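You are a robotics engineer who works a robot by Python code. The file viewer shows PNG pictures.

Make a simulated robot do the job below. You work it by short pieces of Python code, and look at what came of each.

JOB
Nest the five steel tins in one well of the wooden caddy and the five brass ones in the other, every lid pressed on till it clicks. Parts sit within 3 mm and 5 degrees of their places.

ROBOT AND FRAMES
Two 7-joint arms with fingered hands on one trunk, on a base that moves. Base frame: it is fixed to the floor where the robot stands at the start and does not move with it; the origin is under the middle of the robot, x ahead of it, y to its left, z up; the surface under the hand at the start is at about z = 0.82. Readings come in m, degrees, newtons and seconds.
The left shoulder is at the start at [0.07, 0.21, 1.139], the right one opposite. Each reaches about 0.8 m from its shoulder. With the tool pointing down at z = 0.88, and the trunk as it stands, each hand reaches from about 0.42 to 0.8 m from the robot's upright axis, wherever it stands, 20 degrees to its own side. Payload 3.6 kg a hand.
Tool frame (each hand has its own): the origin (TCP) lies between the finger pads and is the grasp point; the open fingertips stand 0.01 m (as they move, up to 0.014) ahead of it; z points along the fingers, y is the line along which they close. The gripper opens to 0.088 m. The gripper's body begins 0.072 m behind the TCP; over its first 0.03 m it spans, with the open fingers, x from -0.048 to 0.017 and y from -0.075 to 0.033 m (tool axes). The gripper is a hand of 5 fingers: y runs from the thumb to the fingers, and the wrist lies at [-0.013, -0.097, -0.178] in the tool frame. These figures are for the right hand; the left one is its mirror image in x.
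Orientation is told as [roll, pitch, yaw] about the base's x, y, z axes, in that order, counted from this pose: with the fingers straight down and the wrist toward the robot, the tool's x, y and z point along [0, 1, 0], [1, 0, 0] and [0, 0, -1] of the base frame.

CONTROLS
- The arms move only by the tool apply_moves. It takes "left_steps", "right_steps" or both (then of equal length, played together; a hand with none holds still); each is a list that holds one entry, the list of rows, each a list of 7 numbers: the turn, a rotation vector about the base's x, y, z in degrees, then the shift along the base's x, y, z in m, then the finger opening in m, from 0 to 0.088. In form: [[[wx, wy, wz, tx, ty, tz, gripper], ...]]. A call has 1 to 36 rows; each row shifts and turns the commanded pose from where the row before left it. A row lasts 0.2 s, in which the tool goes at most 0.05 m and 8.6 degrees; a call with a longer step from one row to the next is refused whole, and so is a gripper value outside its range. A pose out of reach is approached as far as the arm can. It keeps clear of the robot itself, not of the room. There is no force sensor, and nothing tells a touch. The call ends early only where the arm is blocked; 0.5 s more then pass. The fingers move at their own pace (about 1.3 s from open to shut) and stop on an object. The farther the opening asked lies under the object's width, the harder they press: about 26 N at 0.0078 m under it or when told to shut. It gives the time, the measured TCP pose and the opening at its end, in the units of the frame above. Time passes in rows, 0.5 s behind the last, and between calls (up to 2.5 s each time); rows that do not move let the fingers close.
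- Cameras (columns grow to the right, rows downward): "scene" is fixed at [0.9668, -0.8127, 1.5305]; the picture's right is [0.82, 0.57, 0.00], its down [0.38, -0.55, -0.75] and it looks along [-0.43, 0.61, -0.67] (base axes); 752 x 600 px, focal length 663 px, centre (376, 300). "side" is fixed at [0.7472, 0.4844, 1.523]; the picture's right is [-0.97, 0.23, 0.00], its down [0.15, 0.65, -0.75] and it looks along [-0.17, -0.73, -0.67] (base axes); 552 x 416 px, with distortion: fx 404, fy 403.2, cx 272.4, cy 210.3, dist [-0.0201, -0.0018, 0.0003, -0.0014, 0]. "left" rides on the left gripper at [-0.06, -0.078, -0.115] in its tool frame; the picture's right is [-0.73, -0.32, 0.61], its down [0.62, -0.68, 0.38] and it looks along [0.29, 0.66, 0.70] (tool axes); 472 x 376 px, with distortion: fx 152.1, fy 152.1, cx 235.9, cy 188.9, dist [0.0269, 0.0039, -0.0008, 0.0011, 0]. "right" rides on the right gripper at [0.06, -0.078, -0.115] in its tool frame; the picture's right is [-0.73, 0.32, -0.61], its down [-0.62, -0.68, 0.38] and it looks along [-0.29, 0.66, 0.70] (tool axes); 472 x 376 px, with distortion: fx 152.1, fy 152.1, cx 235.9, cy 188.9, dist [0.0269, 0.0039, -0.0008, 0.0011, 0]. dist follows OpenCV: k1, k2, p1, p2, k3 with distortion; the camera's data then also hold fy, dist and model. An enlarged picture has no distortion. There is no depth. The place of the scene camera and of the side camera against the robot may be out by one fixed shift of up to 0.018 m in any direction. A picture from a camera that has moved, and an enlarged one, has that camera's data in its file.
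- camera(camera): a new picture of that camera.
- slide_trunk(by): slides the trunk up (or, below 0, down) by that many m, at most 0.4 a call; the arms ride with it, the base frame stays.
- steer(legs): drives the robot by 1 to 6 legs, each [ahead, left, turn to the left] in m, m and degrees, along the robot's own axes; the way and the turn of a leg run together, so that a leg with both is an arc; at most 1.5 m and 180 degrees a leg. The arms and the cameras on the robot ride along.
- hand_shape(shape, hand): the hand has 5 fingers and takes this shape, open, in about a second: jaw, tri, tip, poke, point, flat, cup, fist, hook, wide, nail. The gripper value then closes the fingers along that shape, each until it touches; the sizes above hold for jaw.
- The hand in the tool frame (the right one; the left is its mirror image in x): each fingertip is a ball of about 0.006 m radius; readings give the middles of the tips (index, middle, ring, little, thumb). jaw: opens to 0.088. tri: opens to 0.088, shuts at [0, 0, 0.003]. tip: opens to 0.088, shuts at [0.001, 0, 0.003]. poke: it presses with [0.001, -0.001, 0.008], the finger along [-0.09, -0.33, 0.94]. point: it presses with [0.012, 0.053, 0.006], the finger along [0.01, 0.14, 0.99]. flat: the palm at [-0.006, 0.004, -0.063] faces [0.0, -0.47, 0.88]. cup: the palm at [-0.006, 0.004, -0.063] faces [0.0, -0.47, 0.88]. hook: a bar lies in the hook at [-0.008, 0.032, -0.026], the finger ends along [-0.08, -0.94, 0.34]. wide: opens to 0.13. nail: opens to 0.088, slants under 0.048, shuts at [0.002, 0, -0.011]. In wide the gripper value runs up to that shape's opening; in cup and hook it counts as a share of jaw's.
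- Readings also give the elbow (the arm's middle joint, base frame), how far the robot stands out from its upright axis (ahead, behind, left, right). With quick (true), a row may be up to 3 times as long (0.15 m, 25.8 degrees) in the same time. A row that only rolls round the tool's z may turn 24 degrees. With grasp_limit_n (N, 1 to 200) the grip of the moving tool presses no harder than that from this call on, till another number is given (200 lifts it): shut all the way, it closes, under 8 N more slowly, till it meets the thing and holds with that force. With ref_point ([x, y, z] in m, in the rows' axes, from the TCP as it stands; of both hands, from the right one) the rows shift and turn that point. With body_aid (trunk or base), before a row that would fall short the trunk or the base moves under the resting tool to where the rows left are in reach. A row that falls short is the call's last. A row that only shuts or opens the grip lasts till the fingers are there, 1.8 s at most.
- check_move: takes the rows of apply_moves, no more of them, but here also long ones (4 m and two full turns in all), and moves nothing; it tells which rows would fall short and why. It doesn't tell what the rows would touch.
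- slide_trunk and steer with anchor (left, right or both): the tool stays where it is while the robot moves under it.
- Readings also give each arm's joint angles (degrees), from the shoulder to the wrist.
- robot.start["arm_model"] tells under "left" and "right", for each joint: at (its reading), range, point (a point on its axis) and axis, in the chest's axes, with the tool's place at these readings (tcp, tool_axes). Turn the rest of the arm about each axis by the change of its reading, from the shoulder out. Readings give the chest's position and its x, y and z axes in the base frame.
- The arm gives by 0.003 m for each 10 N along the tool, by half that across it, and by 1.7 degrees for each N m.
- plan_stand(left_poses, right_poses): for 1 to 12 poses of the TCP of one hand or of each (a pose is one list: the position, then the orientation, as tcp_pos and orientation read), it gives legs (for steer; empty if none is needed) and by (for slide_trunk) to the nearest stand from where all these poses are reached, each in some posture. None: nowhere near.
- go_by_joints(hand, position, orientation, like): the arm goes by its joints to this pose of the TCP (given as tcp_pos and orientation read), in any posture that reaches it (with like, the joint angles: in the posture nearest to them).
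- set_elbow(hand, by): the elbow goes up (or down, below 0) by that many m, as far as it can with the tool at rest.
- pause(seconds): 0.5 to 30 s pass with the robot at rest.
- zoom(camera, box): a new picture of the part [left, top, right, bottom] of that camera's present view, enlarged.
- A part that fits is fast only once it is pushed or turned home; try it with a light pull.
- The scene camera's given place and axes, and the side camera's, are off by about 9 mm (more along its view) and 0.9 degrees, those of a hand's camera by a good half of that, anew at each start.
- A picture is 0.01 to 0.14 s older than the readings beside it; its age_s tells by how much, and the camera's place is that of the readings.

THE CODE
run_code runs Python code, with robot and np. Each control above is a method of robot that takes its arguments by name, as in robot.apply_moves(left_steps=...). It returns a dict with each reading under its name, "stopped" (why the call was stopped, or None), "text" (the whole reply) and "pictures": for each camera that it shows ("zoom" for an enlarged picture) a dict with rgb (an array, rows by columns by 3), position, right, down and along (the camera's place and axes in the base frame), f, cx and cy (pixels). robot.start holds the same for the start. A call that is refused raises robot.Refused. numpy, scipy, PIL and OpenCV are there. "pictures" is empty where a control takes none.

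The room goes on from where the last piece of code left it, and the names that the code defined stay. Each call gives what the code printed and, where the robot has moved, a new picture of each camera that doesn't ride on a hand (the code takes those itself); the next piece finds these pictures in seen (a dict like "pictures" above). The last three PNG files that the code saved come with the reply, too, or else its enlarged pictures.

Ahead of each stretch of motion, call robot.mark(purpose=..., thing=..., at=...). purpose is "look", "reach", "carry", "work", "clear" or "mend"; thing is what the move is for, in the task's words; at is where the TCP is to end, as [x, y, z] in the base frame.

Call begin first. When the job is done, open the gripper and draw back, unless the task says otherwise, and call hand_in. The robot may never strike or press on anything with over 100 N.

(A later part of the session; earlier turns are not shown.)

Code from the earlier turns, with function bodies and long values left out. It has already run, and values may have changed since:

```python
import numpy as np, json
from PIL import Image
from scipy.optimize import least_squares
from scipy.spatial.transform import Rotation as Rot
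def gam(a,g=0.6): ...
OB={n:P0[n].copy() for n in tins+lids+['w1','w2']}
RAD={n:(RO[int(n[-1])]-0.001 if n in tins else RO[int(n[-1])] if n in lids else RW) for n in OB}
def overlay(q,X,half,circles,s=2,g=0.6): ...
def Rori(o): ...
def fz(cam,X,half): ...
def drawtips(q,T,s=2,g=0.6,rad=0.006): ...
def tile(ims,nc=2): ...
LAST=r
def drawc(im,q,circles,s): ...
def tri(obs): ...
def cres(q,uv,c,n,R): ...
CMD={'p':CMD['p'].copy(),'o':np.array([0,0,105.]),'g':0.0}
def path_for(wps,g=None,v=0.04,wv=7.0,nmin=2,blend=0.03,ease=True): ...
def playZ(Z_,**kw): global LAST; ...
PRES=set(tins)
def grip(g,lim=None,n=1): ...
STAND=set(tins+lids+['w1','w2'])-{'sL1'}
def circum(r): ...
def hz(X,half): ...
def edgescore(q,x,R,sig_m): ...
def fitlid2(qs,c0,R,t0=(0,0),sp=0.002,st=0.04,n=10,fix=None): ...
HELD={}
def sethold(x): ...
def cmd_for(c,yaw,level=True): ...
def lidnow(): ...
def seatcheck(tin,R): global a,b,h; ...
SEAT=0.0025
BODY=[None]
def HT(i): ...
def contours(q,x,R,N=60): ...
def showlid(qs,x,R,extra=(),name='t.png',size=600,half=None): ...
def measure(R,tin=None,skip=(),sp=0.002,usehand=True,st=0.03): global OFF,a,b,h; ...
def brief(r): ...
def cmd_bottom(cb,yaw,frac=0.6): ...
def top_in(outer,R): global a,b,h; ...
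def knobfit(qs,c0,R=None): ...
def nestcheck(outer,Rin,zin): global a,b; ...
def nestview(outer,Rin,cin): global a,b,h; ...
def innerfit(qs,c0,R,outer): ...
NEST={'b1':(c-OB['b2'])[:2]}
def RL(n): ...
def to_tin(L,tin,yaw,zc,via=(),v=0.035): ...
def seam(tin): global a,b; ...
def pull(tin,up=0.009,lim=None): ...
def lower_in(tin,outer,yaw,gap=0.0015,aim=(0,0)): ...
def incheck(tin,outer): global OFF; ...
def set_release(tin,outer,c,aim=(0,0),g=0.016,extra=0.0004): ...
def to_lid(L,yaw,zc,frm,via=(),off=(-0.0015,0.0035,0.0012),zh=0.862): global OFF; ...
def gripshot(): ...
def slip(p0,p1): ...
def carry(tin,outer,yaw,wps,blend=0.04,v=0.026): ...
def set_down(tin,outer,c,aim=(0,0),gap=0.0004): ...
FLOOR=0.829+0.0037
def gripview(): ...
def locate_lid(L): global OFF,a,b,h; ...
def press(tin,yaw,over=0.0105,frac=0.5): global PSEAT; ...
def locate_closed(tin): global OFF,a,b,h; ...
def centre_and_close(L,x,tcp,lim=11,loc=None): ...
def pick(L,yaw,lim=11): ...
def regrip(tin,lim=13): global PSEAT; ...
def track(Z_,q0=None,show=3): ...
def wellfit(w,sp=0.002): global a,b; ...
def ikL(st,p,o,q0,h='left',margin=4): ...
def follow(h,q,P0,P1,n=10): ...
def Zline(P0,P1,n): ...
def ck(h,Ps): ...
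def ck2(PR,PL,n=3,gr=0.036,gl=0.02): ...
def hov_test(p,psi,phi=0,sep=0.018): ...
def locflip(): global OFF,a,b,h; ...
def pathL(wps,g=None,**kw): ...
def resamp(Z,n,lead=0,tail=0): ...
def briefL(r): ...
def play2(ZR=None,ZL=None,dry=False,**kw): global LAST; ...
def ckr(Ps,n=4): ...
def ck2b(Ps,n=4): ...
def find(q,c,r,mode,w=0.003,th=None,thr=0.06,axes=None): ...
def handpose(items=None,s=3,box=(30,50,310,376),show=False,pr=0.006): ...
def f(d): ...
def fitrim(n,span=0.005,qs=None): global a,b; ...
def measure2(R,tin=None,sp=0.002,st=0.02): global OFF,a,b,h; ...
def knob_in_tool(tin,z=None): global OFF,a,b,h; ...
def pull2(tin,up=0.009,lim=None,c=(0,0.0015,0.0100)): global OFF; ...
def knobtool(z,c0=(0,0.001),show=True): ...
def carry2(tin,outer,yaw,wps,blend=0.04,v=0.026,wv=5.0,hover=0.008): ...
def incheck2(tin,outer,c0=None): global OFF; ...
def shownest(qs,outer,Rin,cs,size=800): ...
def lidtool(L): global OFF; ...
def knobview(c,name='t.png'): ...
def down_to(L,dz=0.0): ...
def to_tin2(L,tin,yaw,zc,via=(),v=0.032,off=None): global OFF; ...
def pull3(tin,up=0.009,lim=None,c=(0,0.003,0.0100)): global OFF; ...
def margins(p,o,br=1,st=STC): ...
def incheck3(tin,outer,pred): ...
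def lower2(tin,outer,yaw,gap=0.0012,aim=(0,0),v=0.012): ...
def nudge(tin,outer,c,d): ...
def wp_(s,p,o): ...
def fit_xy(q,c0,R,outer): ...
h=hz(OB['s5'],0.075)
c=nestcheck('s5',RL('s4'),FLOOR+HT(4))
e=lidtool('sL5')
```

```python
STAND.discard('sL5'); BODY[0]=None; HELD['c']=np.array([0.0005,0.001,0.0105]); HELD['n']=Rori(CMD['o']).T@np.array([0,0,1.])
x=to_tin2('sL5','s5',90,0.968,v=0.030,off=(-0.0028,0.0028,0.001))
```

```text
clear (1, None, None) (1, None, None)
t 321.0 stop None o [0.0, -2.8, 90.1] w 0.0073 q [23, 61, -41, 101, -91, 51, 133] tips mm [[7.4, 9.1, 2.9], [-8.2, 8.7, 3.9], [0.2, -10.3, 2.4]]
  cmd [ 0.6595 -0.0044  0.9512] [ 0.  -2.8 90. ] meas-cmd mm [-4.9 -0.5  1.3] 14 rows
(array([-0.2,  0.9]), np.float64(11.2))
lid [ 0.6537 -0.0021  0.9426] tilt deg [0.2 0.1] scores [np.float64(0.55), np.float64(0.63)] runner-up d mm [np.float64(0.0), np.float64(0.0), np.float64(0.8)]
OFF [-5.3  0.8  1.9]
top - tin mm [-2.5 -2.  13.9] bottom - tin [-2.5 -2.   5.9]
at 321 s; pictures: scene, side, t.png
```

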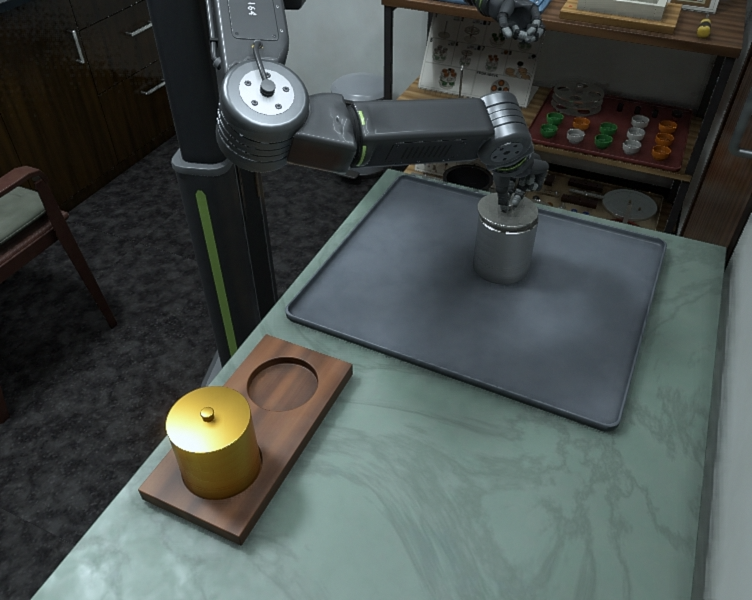

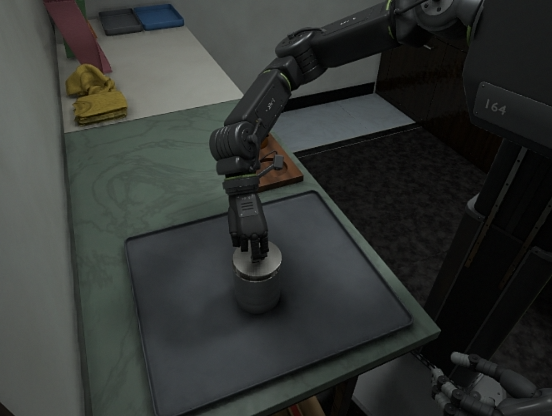

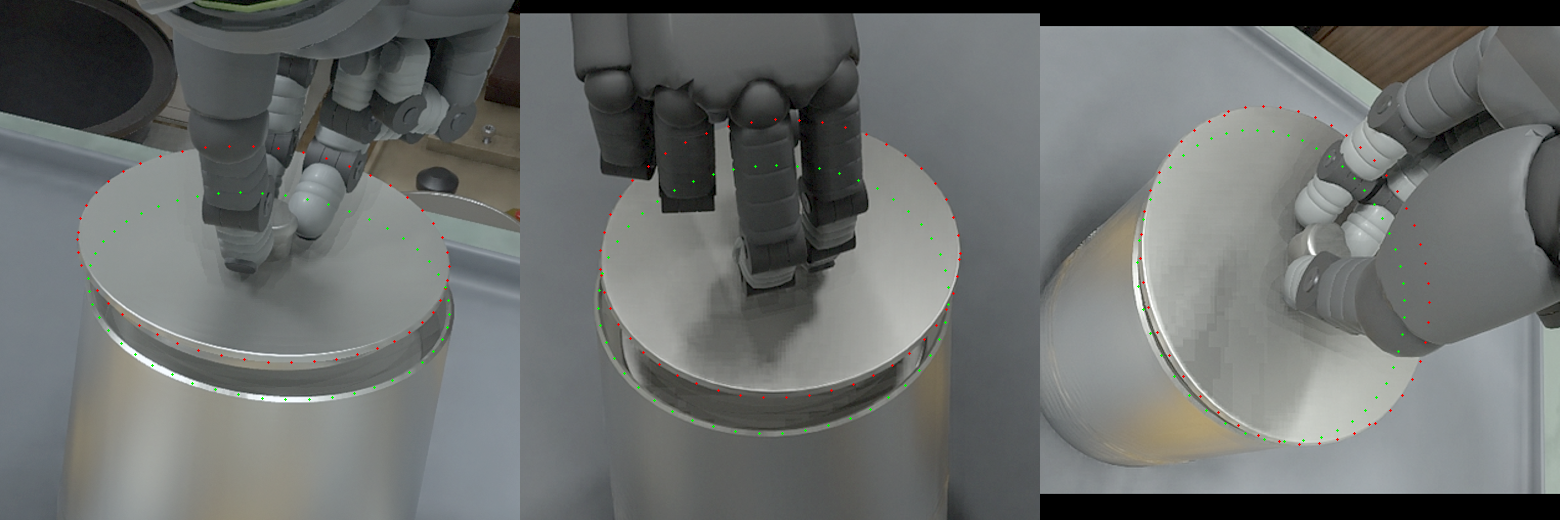

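```python
OFF=np.array([-0.0034,0.0013,0.0017]); p,o=cmd_for(OB['s5']+[0,0,0.0102],90,level=False)
playZ(path_for([(p,o)],v=0.003)); x=measure2(RL('sL5'),'s5',st=0.01)
```

```text
t 321.8 stop None o [0.1, -2.8, 90.1] w 0.0073 q [23, 60, -41, 100, -91, 51, 132] tips mm [[7.4, 9.1, 2.9], [-8.2, 8.7, 3.9], [0.2, -10.3, 2.4]]
  cmd [ 0.6601 -0.0029  0.9477] [ 0.  -2.8 90. ] meas-cmd mm [-4.5 -1.8  0.8] 3 rows
lid [ 0.6549 -0.0007  0.939 ] tilt deg [0.5 0.1] scores [np.float64(0.62), np.float64(0.68)] runner-up d mm [np.float64(0.0), np.float64(0.0), np.float64(0.0)]
OFF [-4.7  0.7  1.7]
top - tin mm [-1.3 -0.6 10.2] bottom - tin [-1.4 -0.6  2.2]
at 322 s; pictures: scene, side, t.png
```

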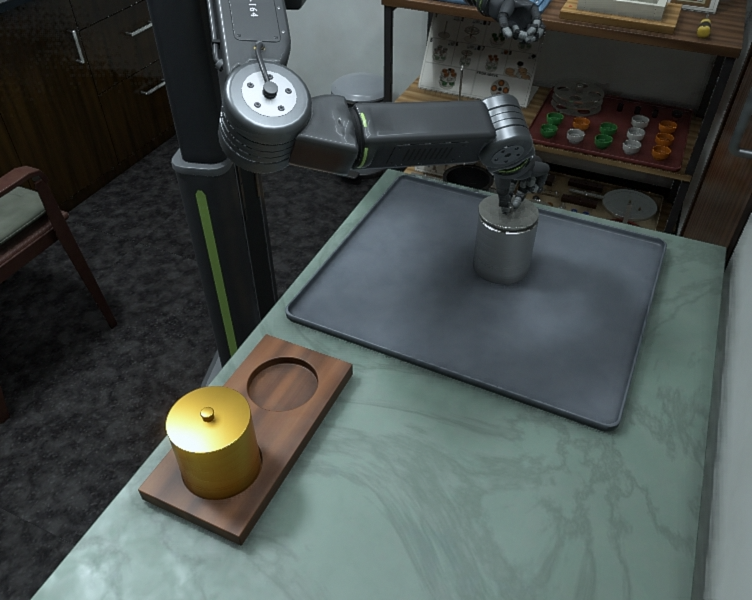

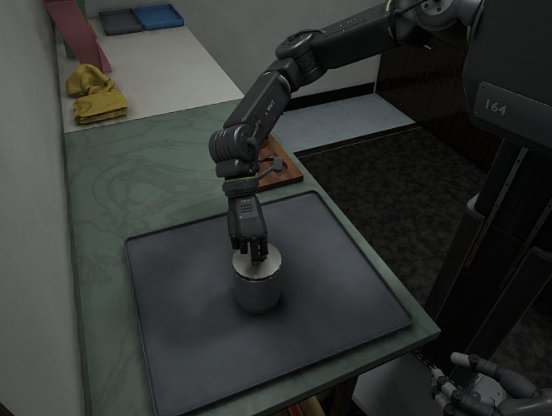

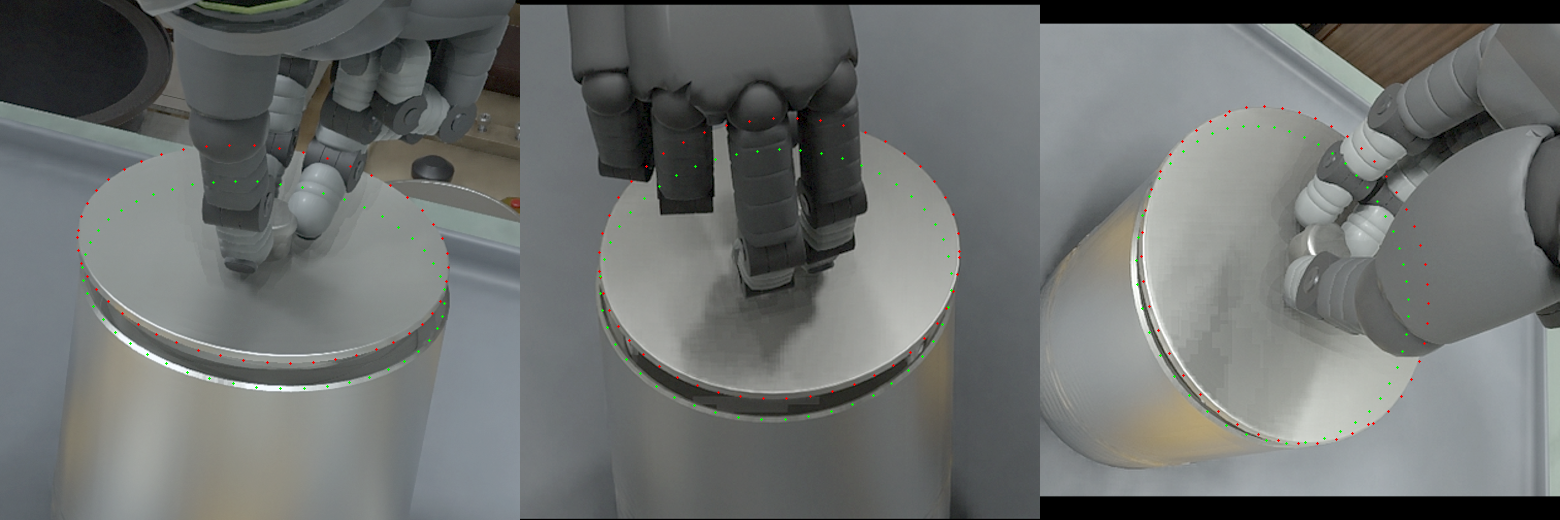

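```python
OFF=np.array([-0.0041,0.0011,0.0018])
press('s5',90,frac=0.3); print(circum(LAST))
```

```text
t 323.5 stop None o [-0.3, -2.7, 90.0] w 0.0085 q [23, 59, -42, 98, -92, 51, 131] tips mm [[8.2, 8.7, 3.2], [-6.8, 8.1, 2.3], [0.2, -10.3, 2.4]]
  cmd [ 0.6608 -0.0027  0.9289] [-0.1445 -2.8424 90.    ] meas-cmd mm [-2.7 -0.5  9.4] 8 rows
(array([1. , 0.5]), np.float64(10.9))
at 323 s; pictures: scene, side, t2.png
```

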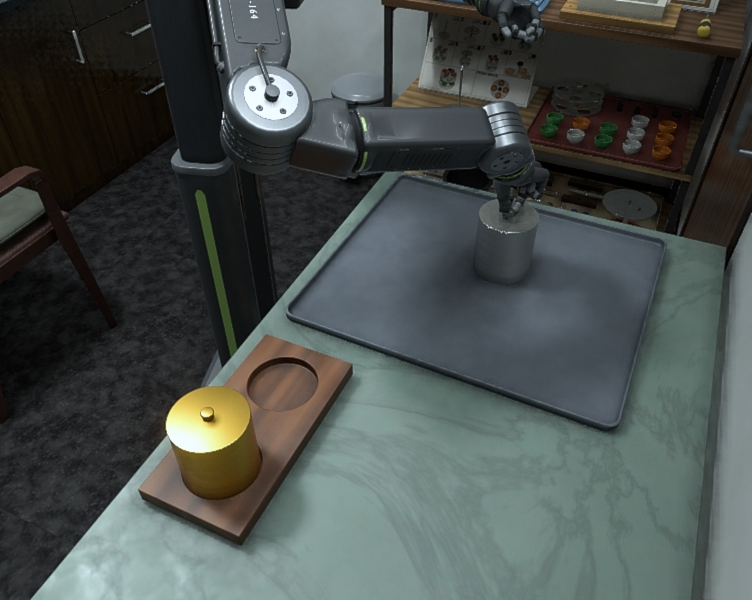

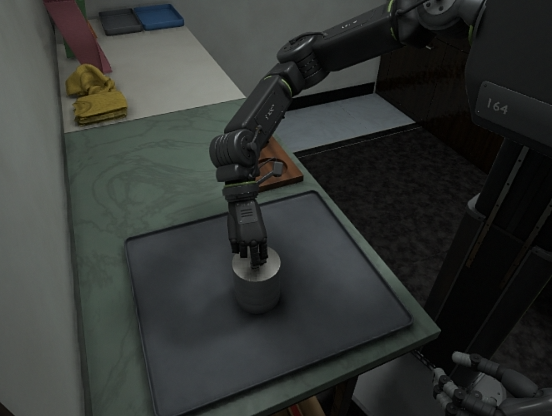

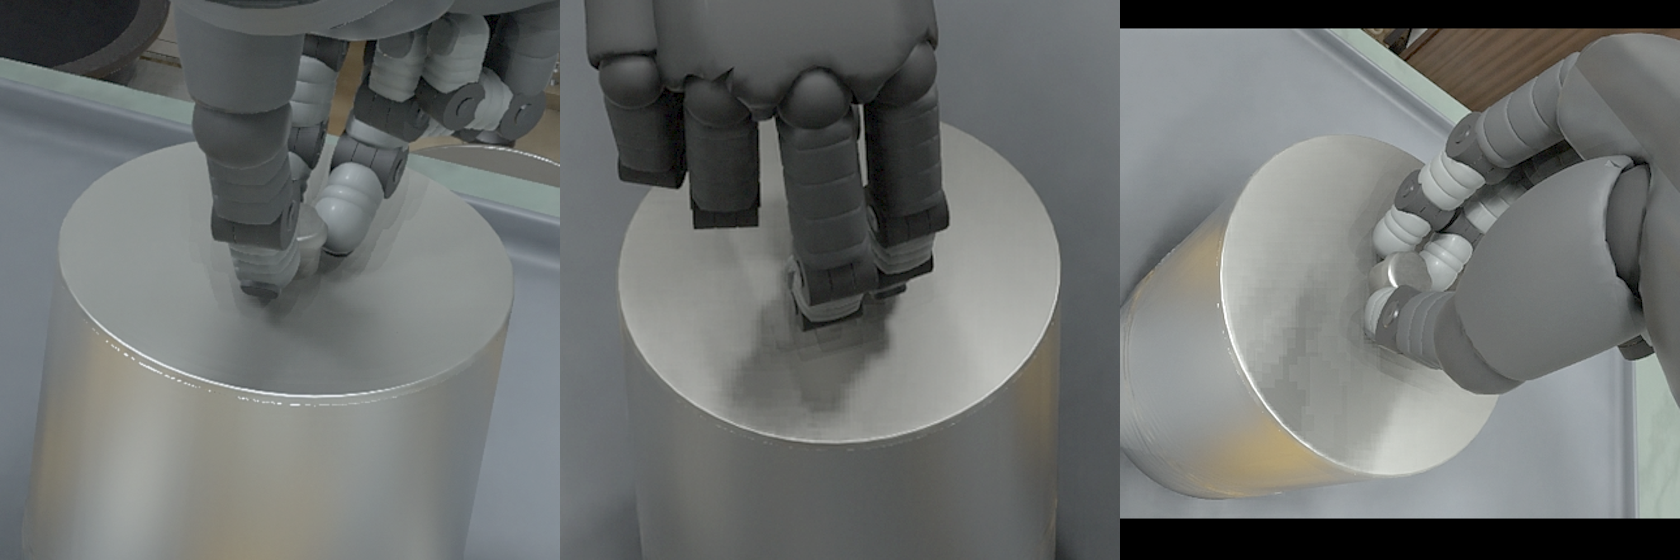

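```python
x=pull3('s5',up=0.0065,lim=13,c=(0.0006,0.001,0.0102)); knobview(HELD['c'],'t2.png')
hh=hz(x[:3]-[0,0,0.05],0.11); y=fitlid2([hh],x[:3],RL('s5'),t0=x[3:],sp=0.002,st=0.004,n=6); print('in tool by hand camera',np.round((y[:3]-CMD['p']-OFF)@Rori(CMD['o'])*1000,1))
```

```text
t 325.2 stop None o [0.0, -2.8, 90.0] w 0.0071 q [23, 60, -41, 100, -91, 51, 132] tips mm [[8.1, 8.9, 4.0], [-7.3, 8.3, 3.4], [0.2, -10.3, 2.4]]
  cmd [ 0.6608 -0.0027  0.9459] [-0.1445 -2.8424 90.    ] meas-cmd mm [-2.2 -0.7 -0.9] 6 rows
(array([0.7, 0.7]), np.float64(11.0))
lid [0.656  0.0001 0.934 ] tilt deg [-0.2  0.1] scores [np.float64(1.03), np.float64(0.59)] runner-up d mm [np.float64(1.3), np.float64(1.3), np.float64(1.3)]
OFF [-4.2  1.3 -1.7]
lifted mm 2.8 hand rose [ 0.5 -0.2  6.7] true-reading [-2.   2.  -0.9]
lid [ 0.6554 -0.0006  0.9334] tilt deg [-0.6  0.8] scores [np.float64(0.74)] runner-up d mm [np.float64(0.1), np.float64(0.2), np.float64(0.5)]
in tool by hand camera [ 1.2  0.2 10.8]
at 326 s; pictures: scene, side, t.png, t2.png
```

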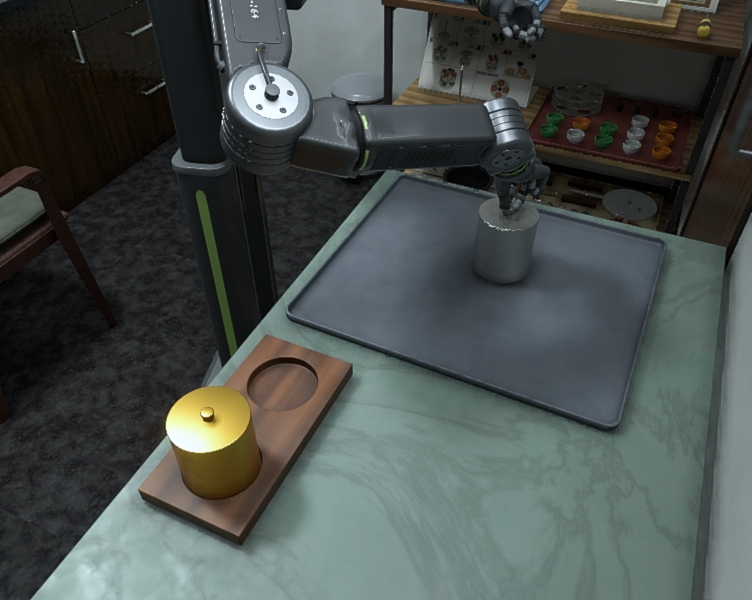

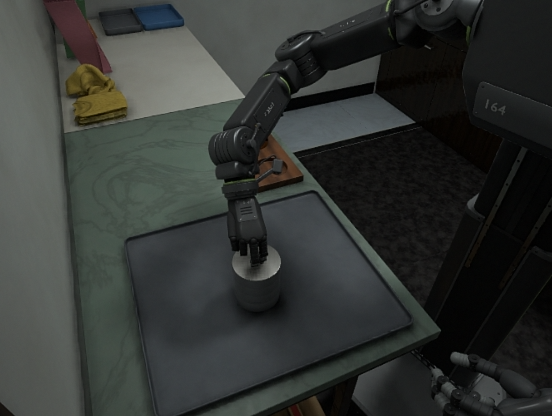

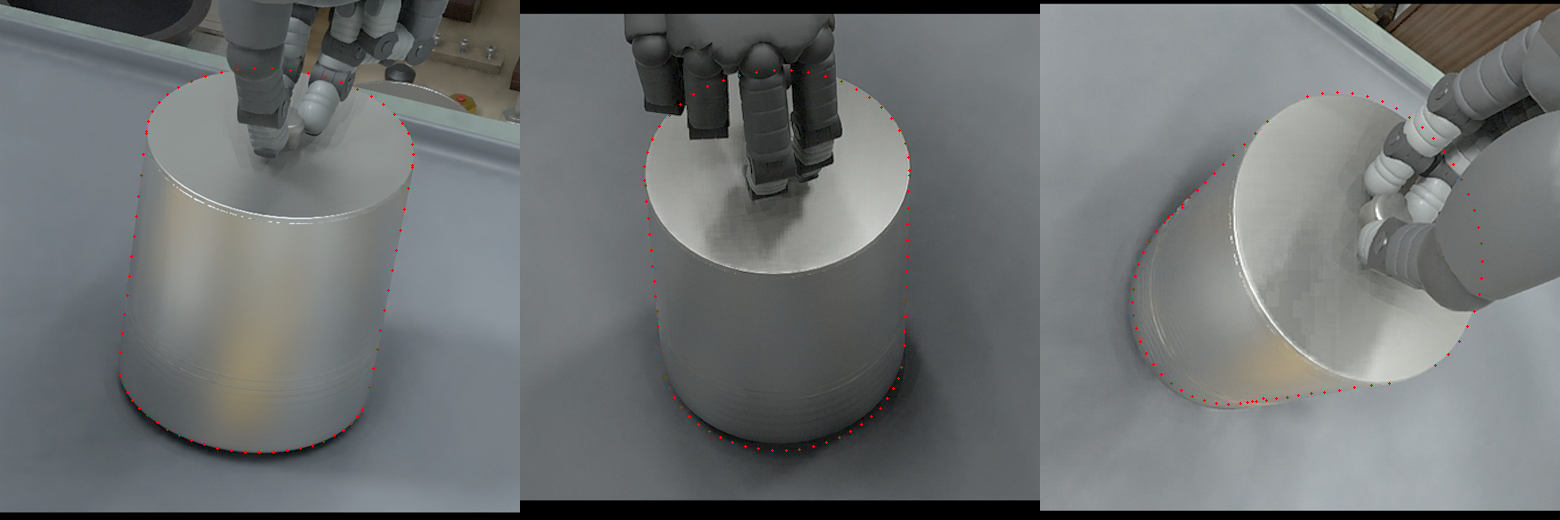

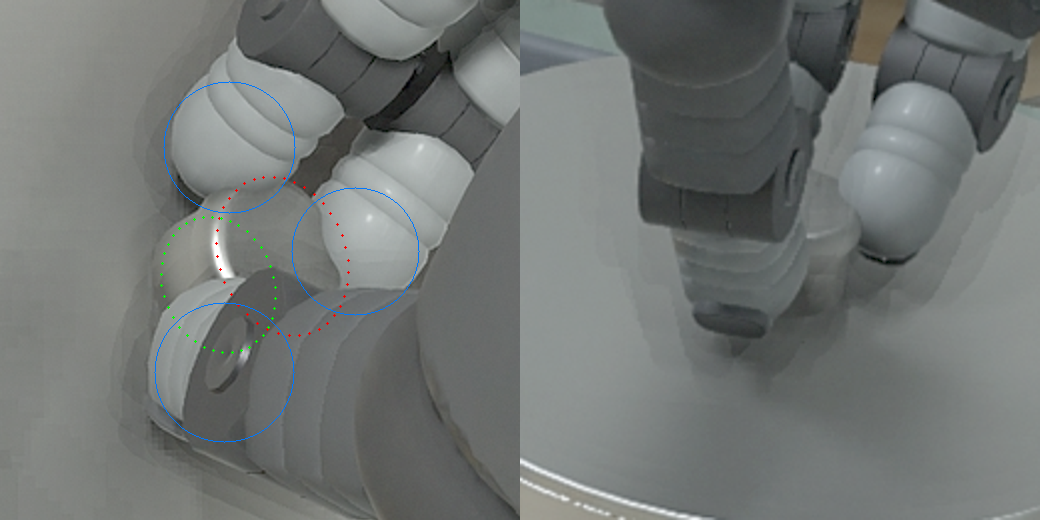

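```python
robot.mark(purpose='reach',thing='body of the closed steel stack',at=[0.656,0.0,0.915])
Z1=path_for([(CMD['p']+[0,0,-0.0042],CMD['o'])],v=0.002); Zr=np.array([Z1[-1]]*2); Zr[1,6]=0.019
playZ(np.vstack([Z1,Zr]))
playZ(path_for([(CMD['p']+[0,0,0.008],CMD['o']),(CMD['p']+[-0.004,0,0.019],[0,0,90])],v=0.008,blend=0.003))
r=robot.hand_shape(shape='wide',hand='right'); LAST=r; CMD['g']=0.13; print(r['right_width'],r['right_fingertips'],r['right_tcp_pos'],r['right_orientation'])
BODY[0]=HT(5); c=OB['s5']+[0,0,SEAT]; a=fz('scene',c-[0,0,0.02],0.11); b=fz('side',c-[0,0,0.02],0.11)
x=fitlid2([a,b],c,RL('s5'),sp=0.002,st=0.003,n=5); print(np.round((x[:3]-c)*1000,1)); OB['s5'][:2]=x[:2]
rc=robot.camera(camera='right')['pictures']['right']; lc=robot.camera(camera='left')['pictures']['left']
Image.fromarray(tile([gam(a['rgb']),gam(b['rgb']),gam(rc['rgb']),gam(lc['rgb'])],2)[:980]).save('t.png')
```

```text
t 328.4 stop None o [0.0, -2.8, 90.0] w 0.0193 q [23, 59, -41, 100, -92, 51, 132] tips mm [[7.4, 15.9, 3.2], [-7.7, 15.0, 3.5], [0.4, -15.8, 1.9]]
  cmd [ 0.6608 -0.0027  0.9417] [-0.1445 -2.8424 90.    ] meas-cmd mm [-2.5  0.6  0.4] 7 rows
t 329.8 stop None o [0.4, 0.0, 90.0] w 0.0193 q [25, 61, -42, 103, -94, 54, 138] tips mm [[7.4, 15.9, 3.2], [-7.9, 15.7, 4.1], [0.4, -15.8, 1.9]]
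  cmd [ 0.6568 -0.0027  0.9607] [ 0.  0. 90.] meas-cmd mm [-3.9 -2.2  1.7] 5 rows
0.1257 [[0.0047, 0.0688, -0.011], [-0.0097, 0.0679, -0.009], [-0.0256, 0.0635, -0.0102], [-0.0385, 0.0578, -0.0234], [-0.0013, -0.0688, -0.0119]] [0.6528, -0.005, 0.9624] [0.4, -0.1, 90.0]
lid [0.6564 0.0004 0.9312] tilt deg [-0.1  0.1] scores [np.float64(0.64), np.float64(0.61)] runner-up d mm [np.float64(0.1), np.float64(0.1), np.float64(0.1)]
[ 0.2  0.5 -0. ]
at 331 s; pictures: scene, side, t.png
```

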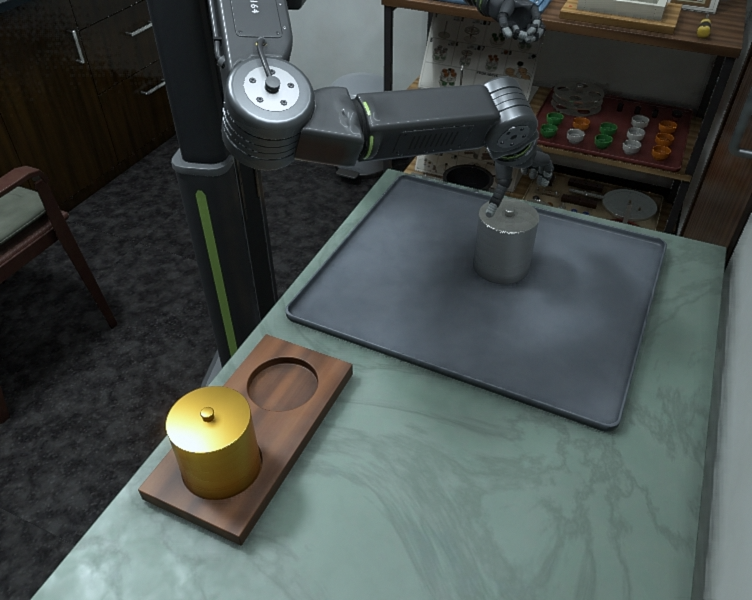

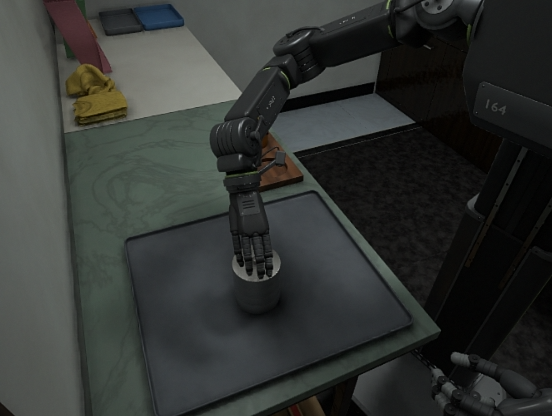

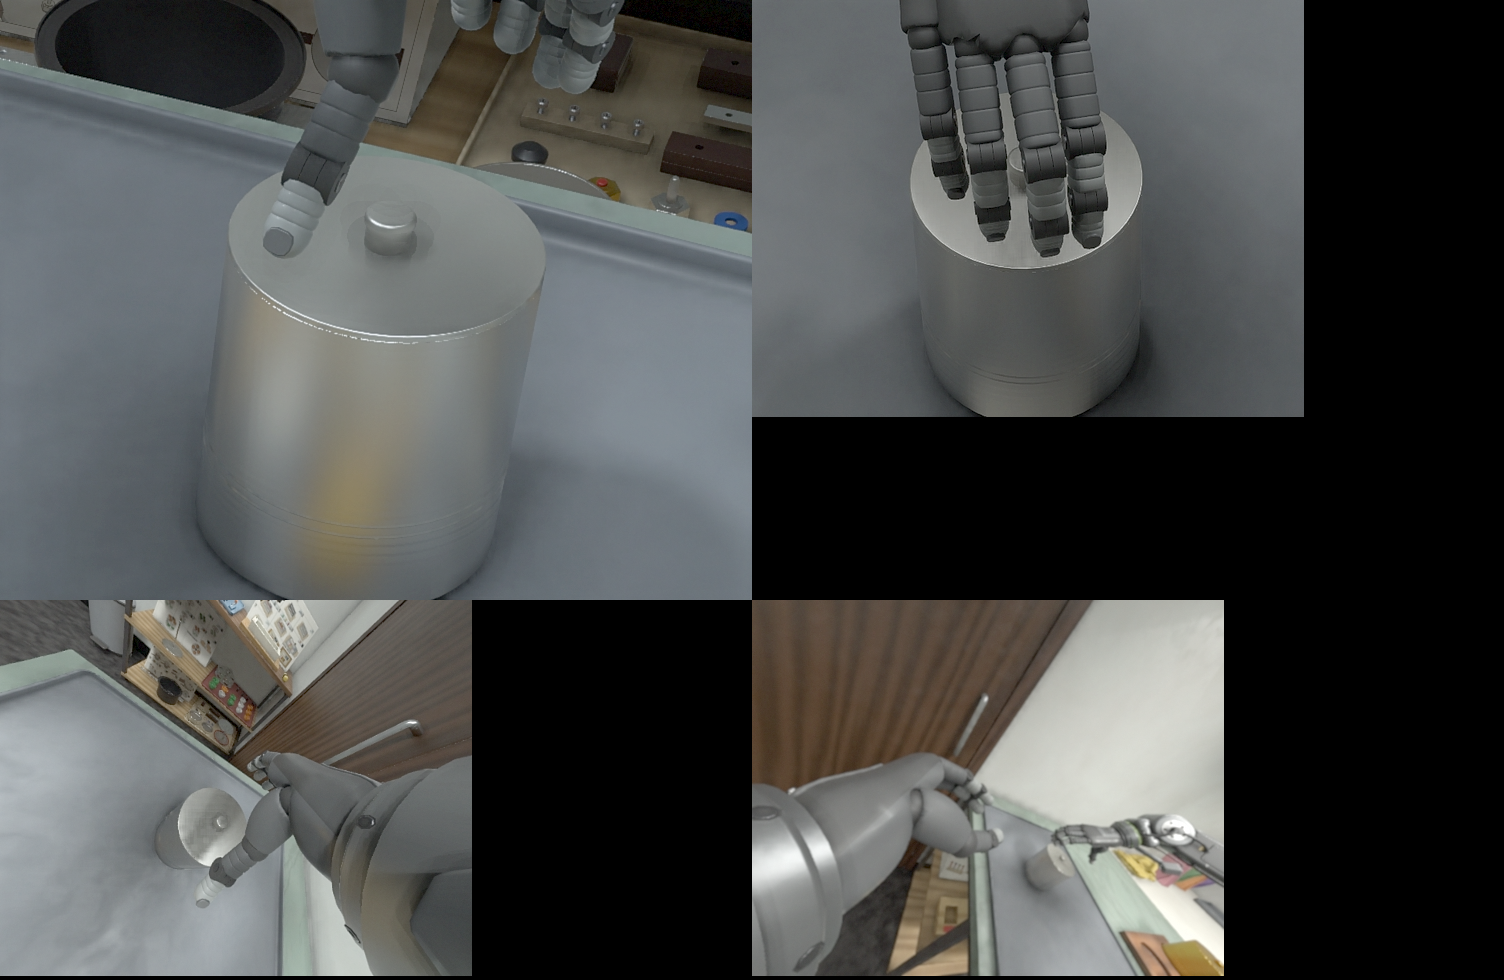

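```python
def torows(Z_):
    Rr=Rot.from_euler('xyz',Z_[:,3:6],degrees=True); w=(Rr[1:]*Rr[:-1].inv()).as_rotvec(degrees=True); d=np.diff(Z_[:,:3],axis=0)
    return [[*map(float,w[i]),*map(float,d[i]),float(np.clip(Z_[i+1,6],0,0.13))] for i in range(len(d))]
OFF=np.array([-0.004,0.0012,0.0016]); o=np.array([0,-2.,90]); BG=np.array([-0.008,0,-0.015]); top=OB['s5']+[0,0,SEAT]
p=top-Rori(o)@BG-OFF; print(p)
Z_=path_for([(np.r_[p[:2],CMD['p'][2]-0.008],o),(p,o)],g=[0.13,0.13],v=0.011,blend=0.004); Z_[-3:,6]=[0.124,0.116,0.108]
print(robot.check_move(right_steps=[torows(Z_)])['text'][:80]); playZ(Z_); print(LAST['right_fingertips'])
def bodyview(x=None,name='t.png'):
    global a,b,h
    c=lidnow()[:3] if x is None else x[:3]
    a=fz('scene',c-[0,0,0.01],0.075); b=fz('side',c-[0,0,0.01],0.075); h=hz(c,0.085); ims=[]
    T=CMD['p']+OFF+np.array(LAST['right_fingertips'])@Rori(CMD['o']).T
    for q in (a,b,h):
        s=560/q['rgb'].shape[1]; im=drawtips(q,T,s,0.6); ims.append(drawc(im,q,[(c,0.0455,(0,255,0))],s))
    Image.fromarray(tile(ims,3)).save(name)
hh=hz(top-[0,0,0.04],0.12); y=fitlid2([hh],top,RL('s5'),sp=0.003,st=0.003,n=8); OFF=OFF+top-y[:3]; print('OFF',OFF*1000,'in tool',np.round((top-CMD['p']-OFF)@Rori(CMD['o'])*1000,1))
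bodyview(top)
```

```text
[ 0.6524 -0.0003  0.9146]
every row is in reach
right fingertips at the last pose, as now bent (base frame
t 332.8 stop None o [0.4, -1.9, 90.0] w 0.1092 q [21, 58, -43, 98, -94, 49, 131] tips mm [[4.2, 60.3, -3.1], [-9.4, 59.6, -2.8], [0.5, -61.2, -4.7]]
  cmd [ 0.6524 -0.0003  0.9146] [ 0. -2. 90.] meas-cmd mm [-4.1  0.2  1.3] 7 rows
[[0.0042, 0.0603, -0.0031], [-0.0094, 0.0596, -0.0028], [-0.0227, 0.0617, -0.0061], [-0.0361, 0.0569, -0.0235], [0.0005, -0.0612, -0.0047]]
lid [ 0.657  -0.0003  0.9297] tilt deg [-0.1 -0.1] scores [np.float64(0.73)] runner-up d mm [np.float64(0.0), np.float64(0.0), np.float64(0.1)]
OFF [-4.5349  1.922   3.1547] in tool [ -8.5  -0.8 -13.5]
at 333 s; pictures: scene, side, t.png
```

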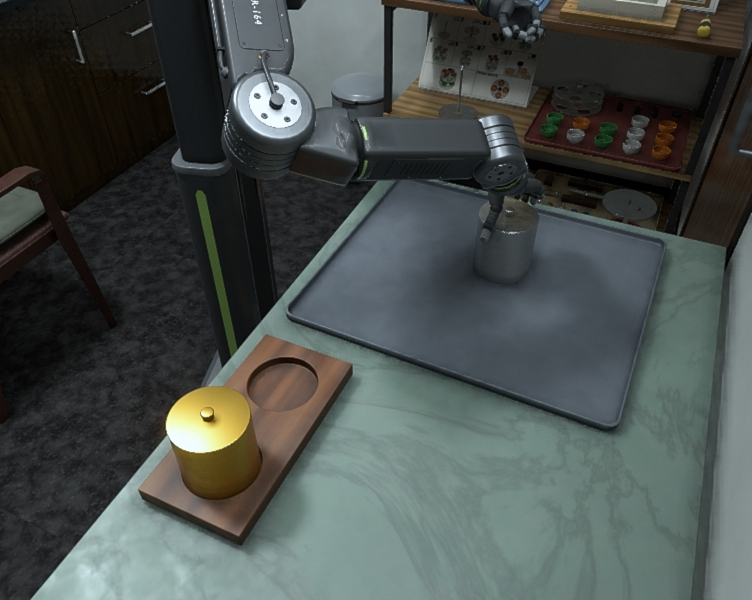

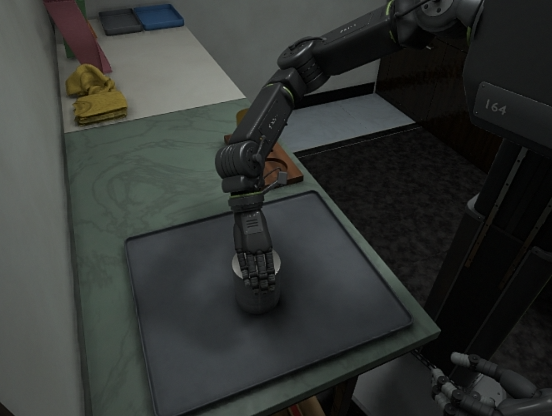

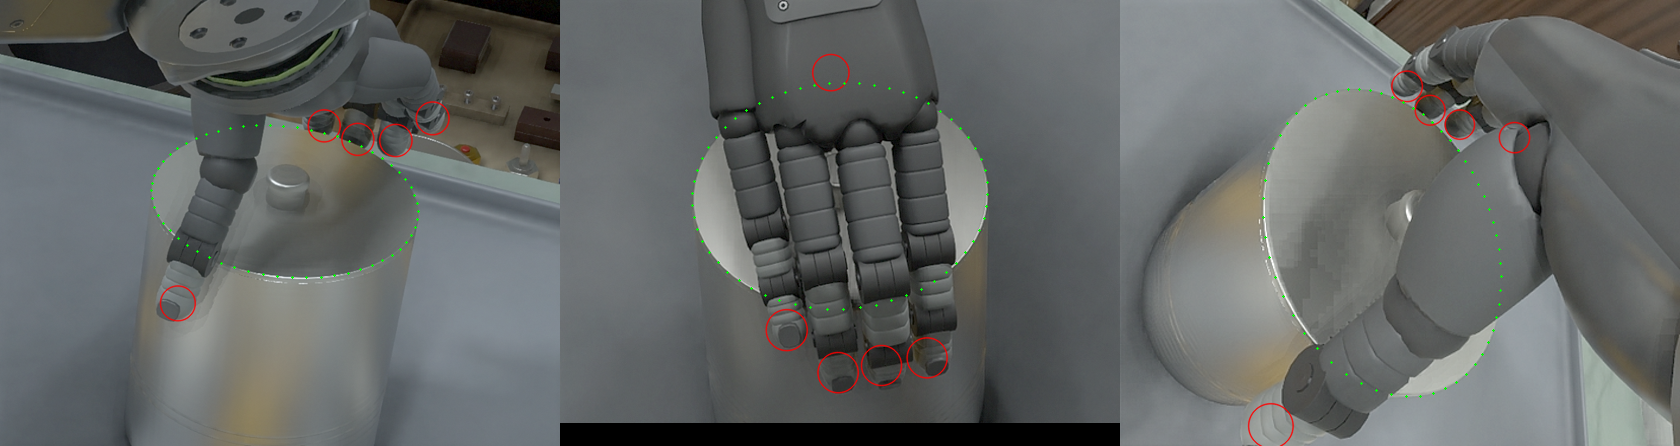

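```python
sa=a['rgb'].shape[1]/560; sh=h['rgb'].shape[1]/560; R_=Rori(CMD['o'])
for nm,ua,uh in (('IP',(194,254),(205,395)),('MCP',(228,172),(300,300)),('tip',(177,302),(145,425))):
    X,e=tri([(a,np.array(ua)*sa),(h,np.array(uh)*sh)]); print(nm,np.round((X-CMD['p']-OFF)@R_*1000,1),e)
```

```text
IP [ -0.4 -54.1 -21.2] [np.float64(0.0), np.float64(0.0)]
MCP [ -0.8 -34.9 -43.1] [np.float64(0.1), np.float64(0.1)]
tip [  1.2 -61.2  -4.5] [np.float64(0.6), np.float64(0.6)]
at 333 s; pictures: none, as the robot has not moved
```

```python
grip(0.07,lim=22); print(LAST['right_fingertips'])
c=top.copy(); a=fz('scene',c-[0,0,0.05],0.11); b=fz('side',c-[0,0,0.05],0.11)
x=fitlid2([a,b],c,RL('s5'),sp=0.002,st=0.015,n=6); print(np.round((x[:3]-c)*1000,1)); bodyview(x)
```

```text
t 334.0 stop None o [0.3, -1.9, 89.9] w 0.0907 q [21, 58, -43, 98, -94, 49, 131] tips mm [[6.2, 50.3, 2.3], [-9.7, 46.9, 3.2], [0.0, -52.4, 0.0]]
  cmd [ 0.6524 -0.0003  0.9146] [ 0. -2. 90.] meas-cmd mm [-3.5 -0.4  1.1] 1 rows
[[0.0062, 0.0503, 0.0023], [-0.0097, 0.0469, 0.0032], [-0.0243, 0.046, -0.0006], [-0.0361, 0.0431, -0.0133], [0.0, -0.0524, 0.0]]
lid [0.6564 0.0001 0.9313] tilt deg [0.1 0.9] scores [np.float64(0.78), np.float64(0.68)] runner-up d mm [np.float64(0.0), np.float64(0.0), np.float64(0.1)]
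[ 0.  -0.3  0.1]
at 334 s; pictures: scene, side, t.png
```

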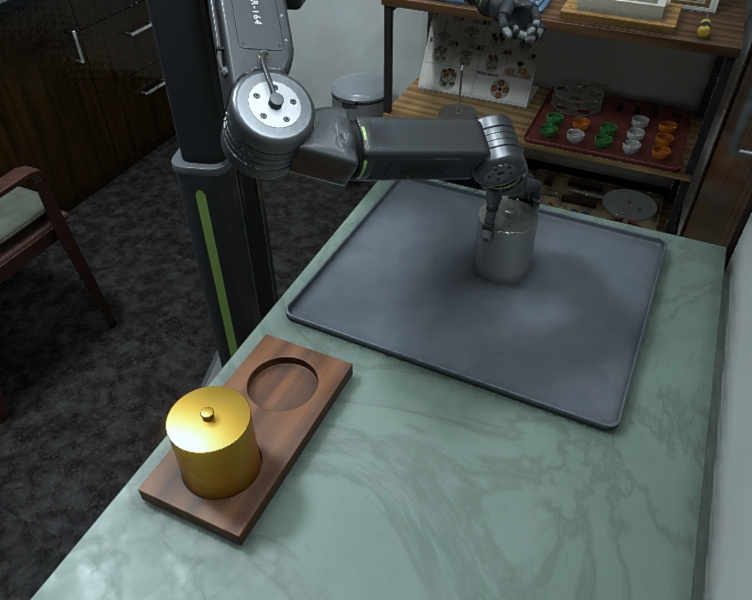

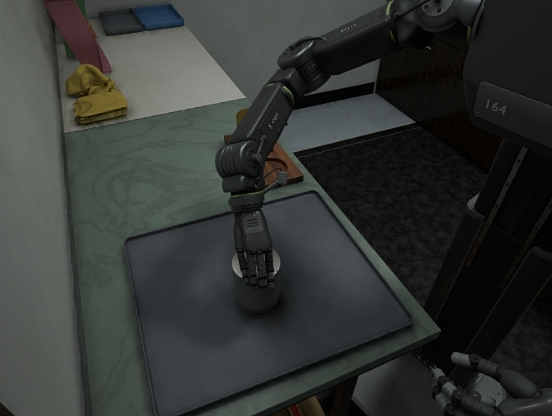

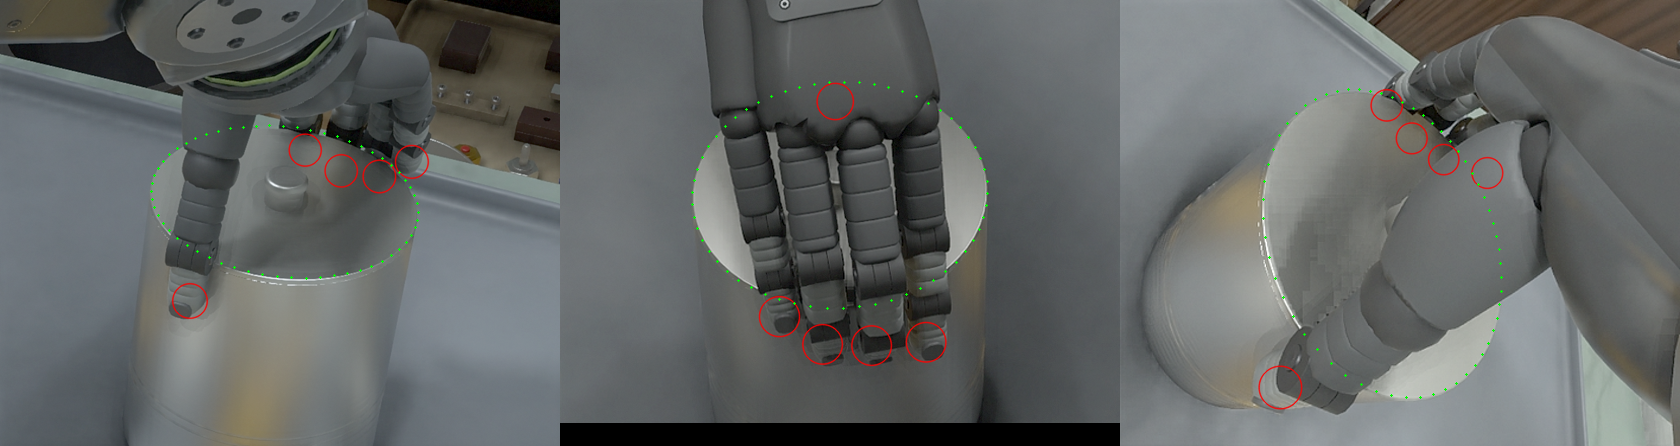

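```python
def fitwell(w,qs=None):
    qs=qs or [fz('scene',OB[w],0.062),fz('side',OB[w],0.062)]; x=OB[w].copy(); x0=x.copy()
    for ww in (0.003,0.0015,0.0008):
        E=[(q,find(q,x,RAD[w],'edge',ww)[0]) for q in qs]; E=[e for e in E if len(e[1])]
        f=lambda x: np.concatenate([cres(q,uv,x,np.array([0,0,1.]),RAD[w])/0.0002 for q,uv in E]+[[(x[2]-x0[2])/1e-5]])
        s=least_squares(f,x,loss='cauchy',x_scale=.001); x=s.x
    print(w,'moved',np.round((x-x0)*1000,1),[len(e[1]) for e in E],'inl',(abs(s.fun)<1.5).sum()); return x,qs
w1,qs=fitwell('w1')
Image.fromarray(tile([overlay(q,w1,int(0.06*q['f']/np.linalg.norm(w1-q['C'])),[(w1,RAD['w1'],(0,255,0))],s=1) for q in qs],2)).save('t2.png')
HELD['c']=Rori(CMD['o']).T@(x[:3]-CMD['p']-OFF); HELD['n']=Rori(CMD['o']).T@np.array([0,0,1.]); BODY[0]=HT(5); STAND.discard('s5'); PRES.discard('s5')
robot.mark(purpose='carry',thing='closed steel stack into the near well of the caddy',at=[float(OB['w1'][0]-0.008),float(OB['w1'][1]),0.921])
r0=np.array(LAST['right_tcp_pos']); playZ(path_for([(CMD['p']+[0,0,0.012],CMD['o'])],v=0.004)); print(LAST['right_fingertips'],'hand rose',np.round((LAST['right_tcp_pos']-r0)*1000,1))
OFF=OFF-[0,0,0.002]; x=measure2(RL('s5'),None,sp=0.003,st=0.02); print('lifted',np.round((x[:3]-top)*1000,1))
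hh=hz(x[:3]-[0,0,0.04],0.12); y=fitlid2([hh],x[:3],RL('s5'),t0=x[3:],sp=0.002,st=0.004,n=6); print('in tool by hand camera',np.round((y[:3]-CMD['p']-OFF)@Rori(CMD['o'])*1000,1))
```

```text
w1 moved [0.  0.1 0. ] [88, 44] inl 95
t 336.0 stop None o [0.5, -2.1, 90.1] w 0.0795 q [22, 59, -42, 100, -94, 50, 133] tips mm [[4.9, 46.7, 3.1], [-9.4, 48.5, 3.0], [0.5, -47.4, 2.5]]
  cmd [ 0.6524 -0.0003  0.9266] [ 0. -2. 90.] meas-cmd mm [-3.7 -0.5  0.4] 6 rows
[[0.0049, 0.0467, 0.0031], [-0.0094, 0.0485, 0.003], [-0.0231, 0.0481, 0.0003], [-0.0361, 0.0431, -0.0133], [0.0005, -0.0474, 0.0025]] hand rose [-0.2 -0.1 11.3]
lid [0.66   0.0019 0.9367] tilt deg [1.6 0.1] scores [np.float64(1.06), np.float64(0.82)] runner-up d mm [np.float64(0.0), np.float64(0.0), np.float64(0.0)]
OFF [-1.   3.7 -3.4]
lifted [3.5 1.6 5.5]
lid [0.6632 0.0037 0.9322] tilt deg [1.6 0.4] scores [np.float64(0.7)] runner-up d mm [np.float64(2.1), np.float64(2.4), np.float64(2.6)]
in tool by hand camera [-11.8   0.6  -9. ]
at 336 s; pictures: scene, side, t2.png, t.png
```

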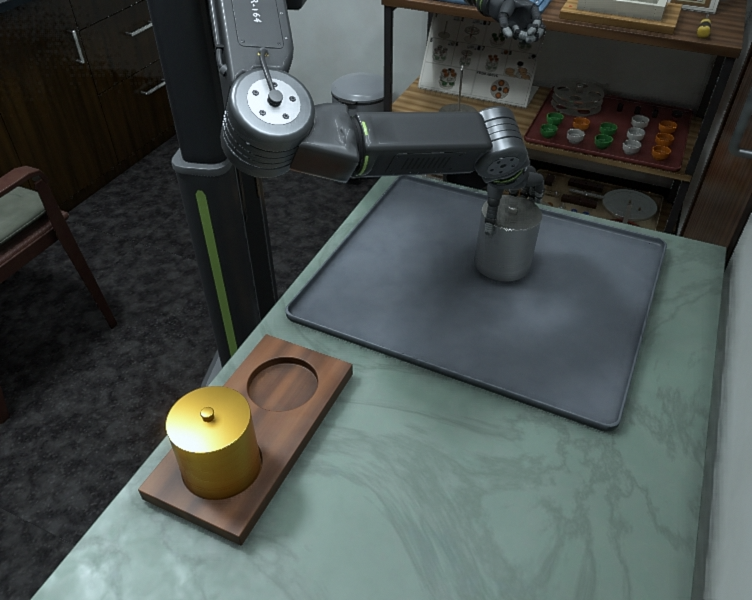

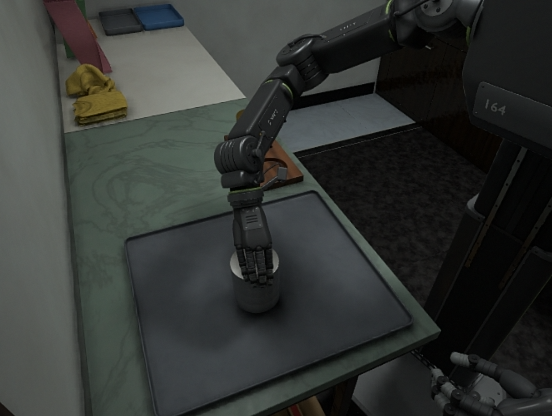

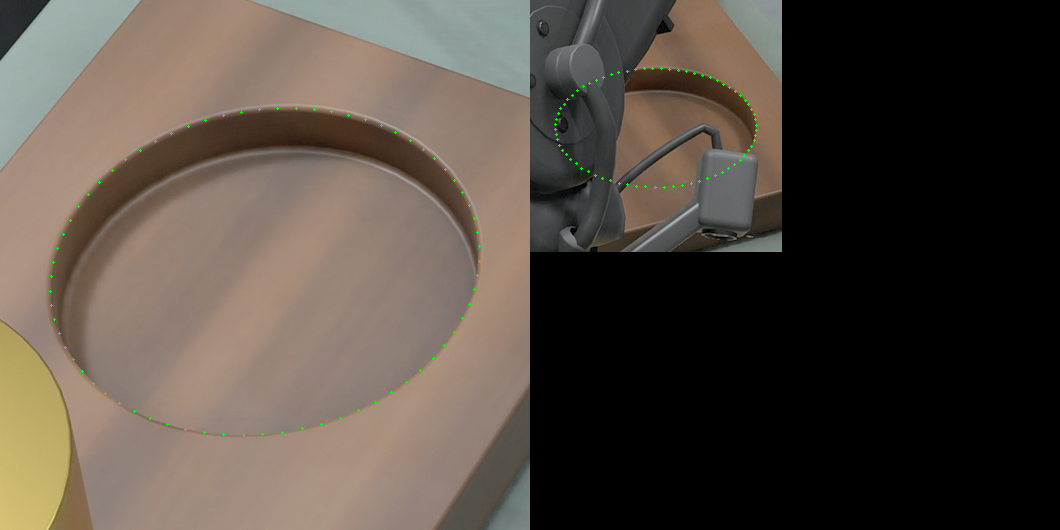

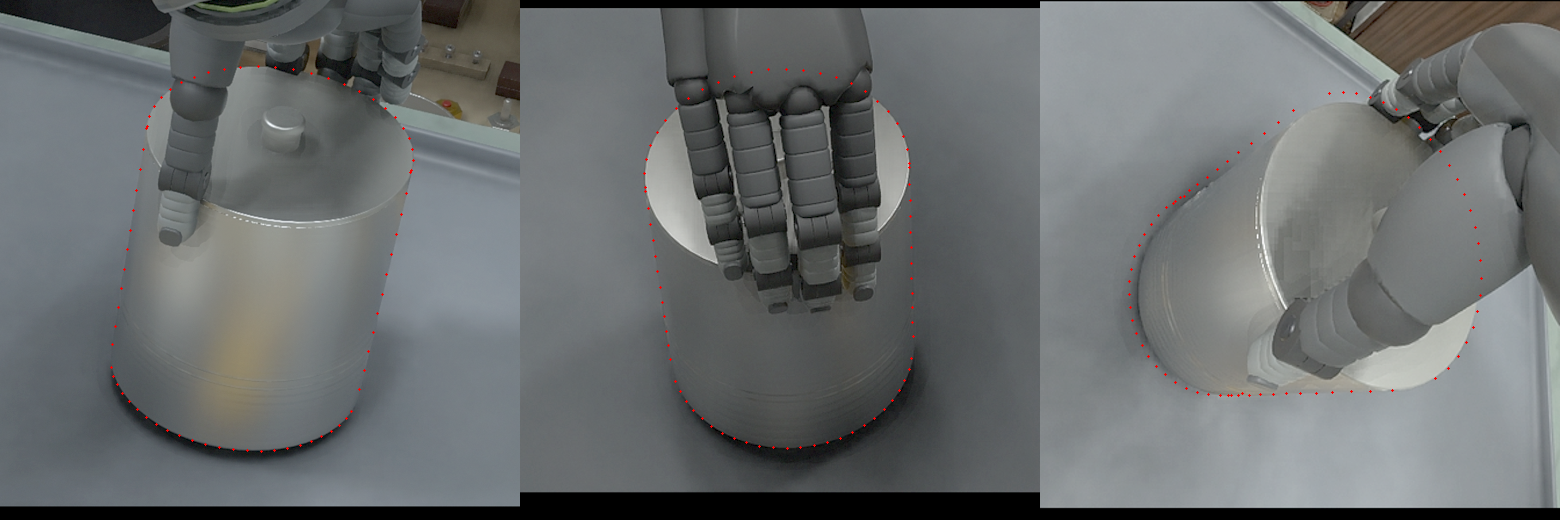

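```python
def intool():
    global OFF
    x=measure2(RL('s5'),None,sp=0.002,st=0.01)
    hh=hz(x[:3]-[0,0,0.04],0.12); y=fitlid2([hh],x[:3],RL('s5'),t0=x[3:],sp=0.0015,st=0.004,n=6); e=(y[:3]-CMD['p']-OFF)@Rori(CMD['o']); print('in tool by hand camera',np.round(e*1000,1),'top-reading',np.round((x[:3]-LAST['right_tcp_pos'])*1000,1)); return x,e
HELD['c']=np.array([-0.0118,0.0006,-0.0088]); OFF=x[:3]-Rori(CMD['o'])@HELD['c']-CMD['p']
x1,e1=intool()
r=robot.pause(seconds=2); LAST=r; brief(r)
x2,e2=intool(); print('change mm',np.round((x2[:3]-x1[:3])*1000,2),np.round(np.degrees(x2[3:]-x1[3:]),2))
```

```text
lid [0.66   0.0023 0.9367] tilt deg [1.7 0.5] scores [np.float64(1.05), np.float64(0.86)] runner-up d mm [np.float64(0.1), np.float64(0.0), np.float64(0.1)]
OFF [-4.2  2.3  1.3]
lid [0.66   0.0026 0.9369] tilt deg [1.6 0.7] scores [np.float64(0.69)] runner-up d mm [np.float64(0.1), np.float64(0.1), np.float64(0.1)]
in tool by hand camera [-11.8   0.9  -8.9] top-reading [11.3  3.1  9.7]
t 338.0 stop None o [0.2, -2.1, 89.9] w 0.0794 q [22, 59, -42, 100, -94, 50, 132] tips mm [[4.9, 46.7, 3.1], [-9.4, 48.5, 3.0], [-0.9, -46.6, 1.4]]
lid [0.6603 0.0035 0.9368] tilt deg [2.1 0.1] scores [np.float64(1.02), np.float64(0.87)] runner-up d mm [np.float64(0.0), np.float64(0.0), np.float64(0.0)]
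OFF [-4.   3.5  1.4]
lid [0.6609 0.0039 0.9363] tilt deg [2.4 0. ] scores [np.float64(0.7)] runner-up d mm [np.float64(0.1), np.float64(0.1), np.float64(0.1)]
in tool by hand camera [-12.4   1.   -8.2] top-reading [11.5  4.1 10.1]
change mm [0.27 1.15 0.13] [ 0.45 -0.34]
at 338 s; pictures: scene, side, t.png
```

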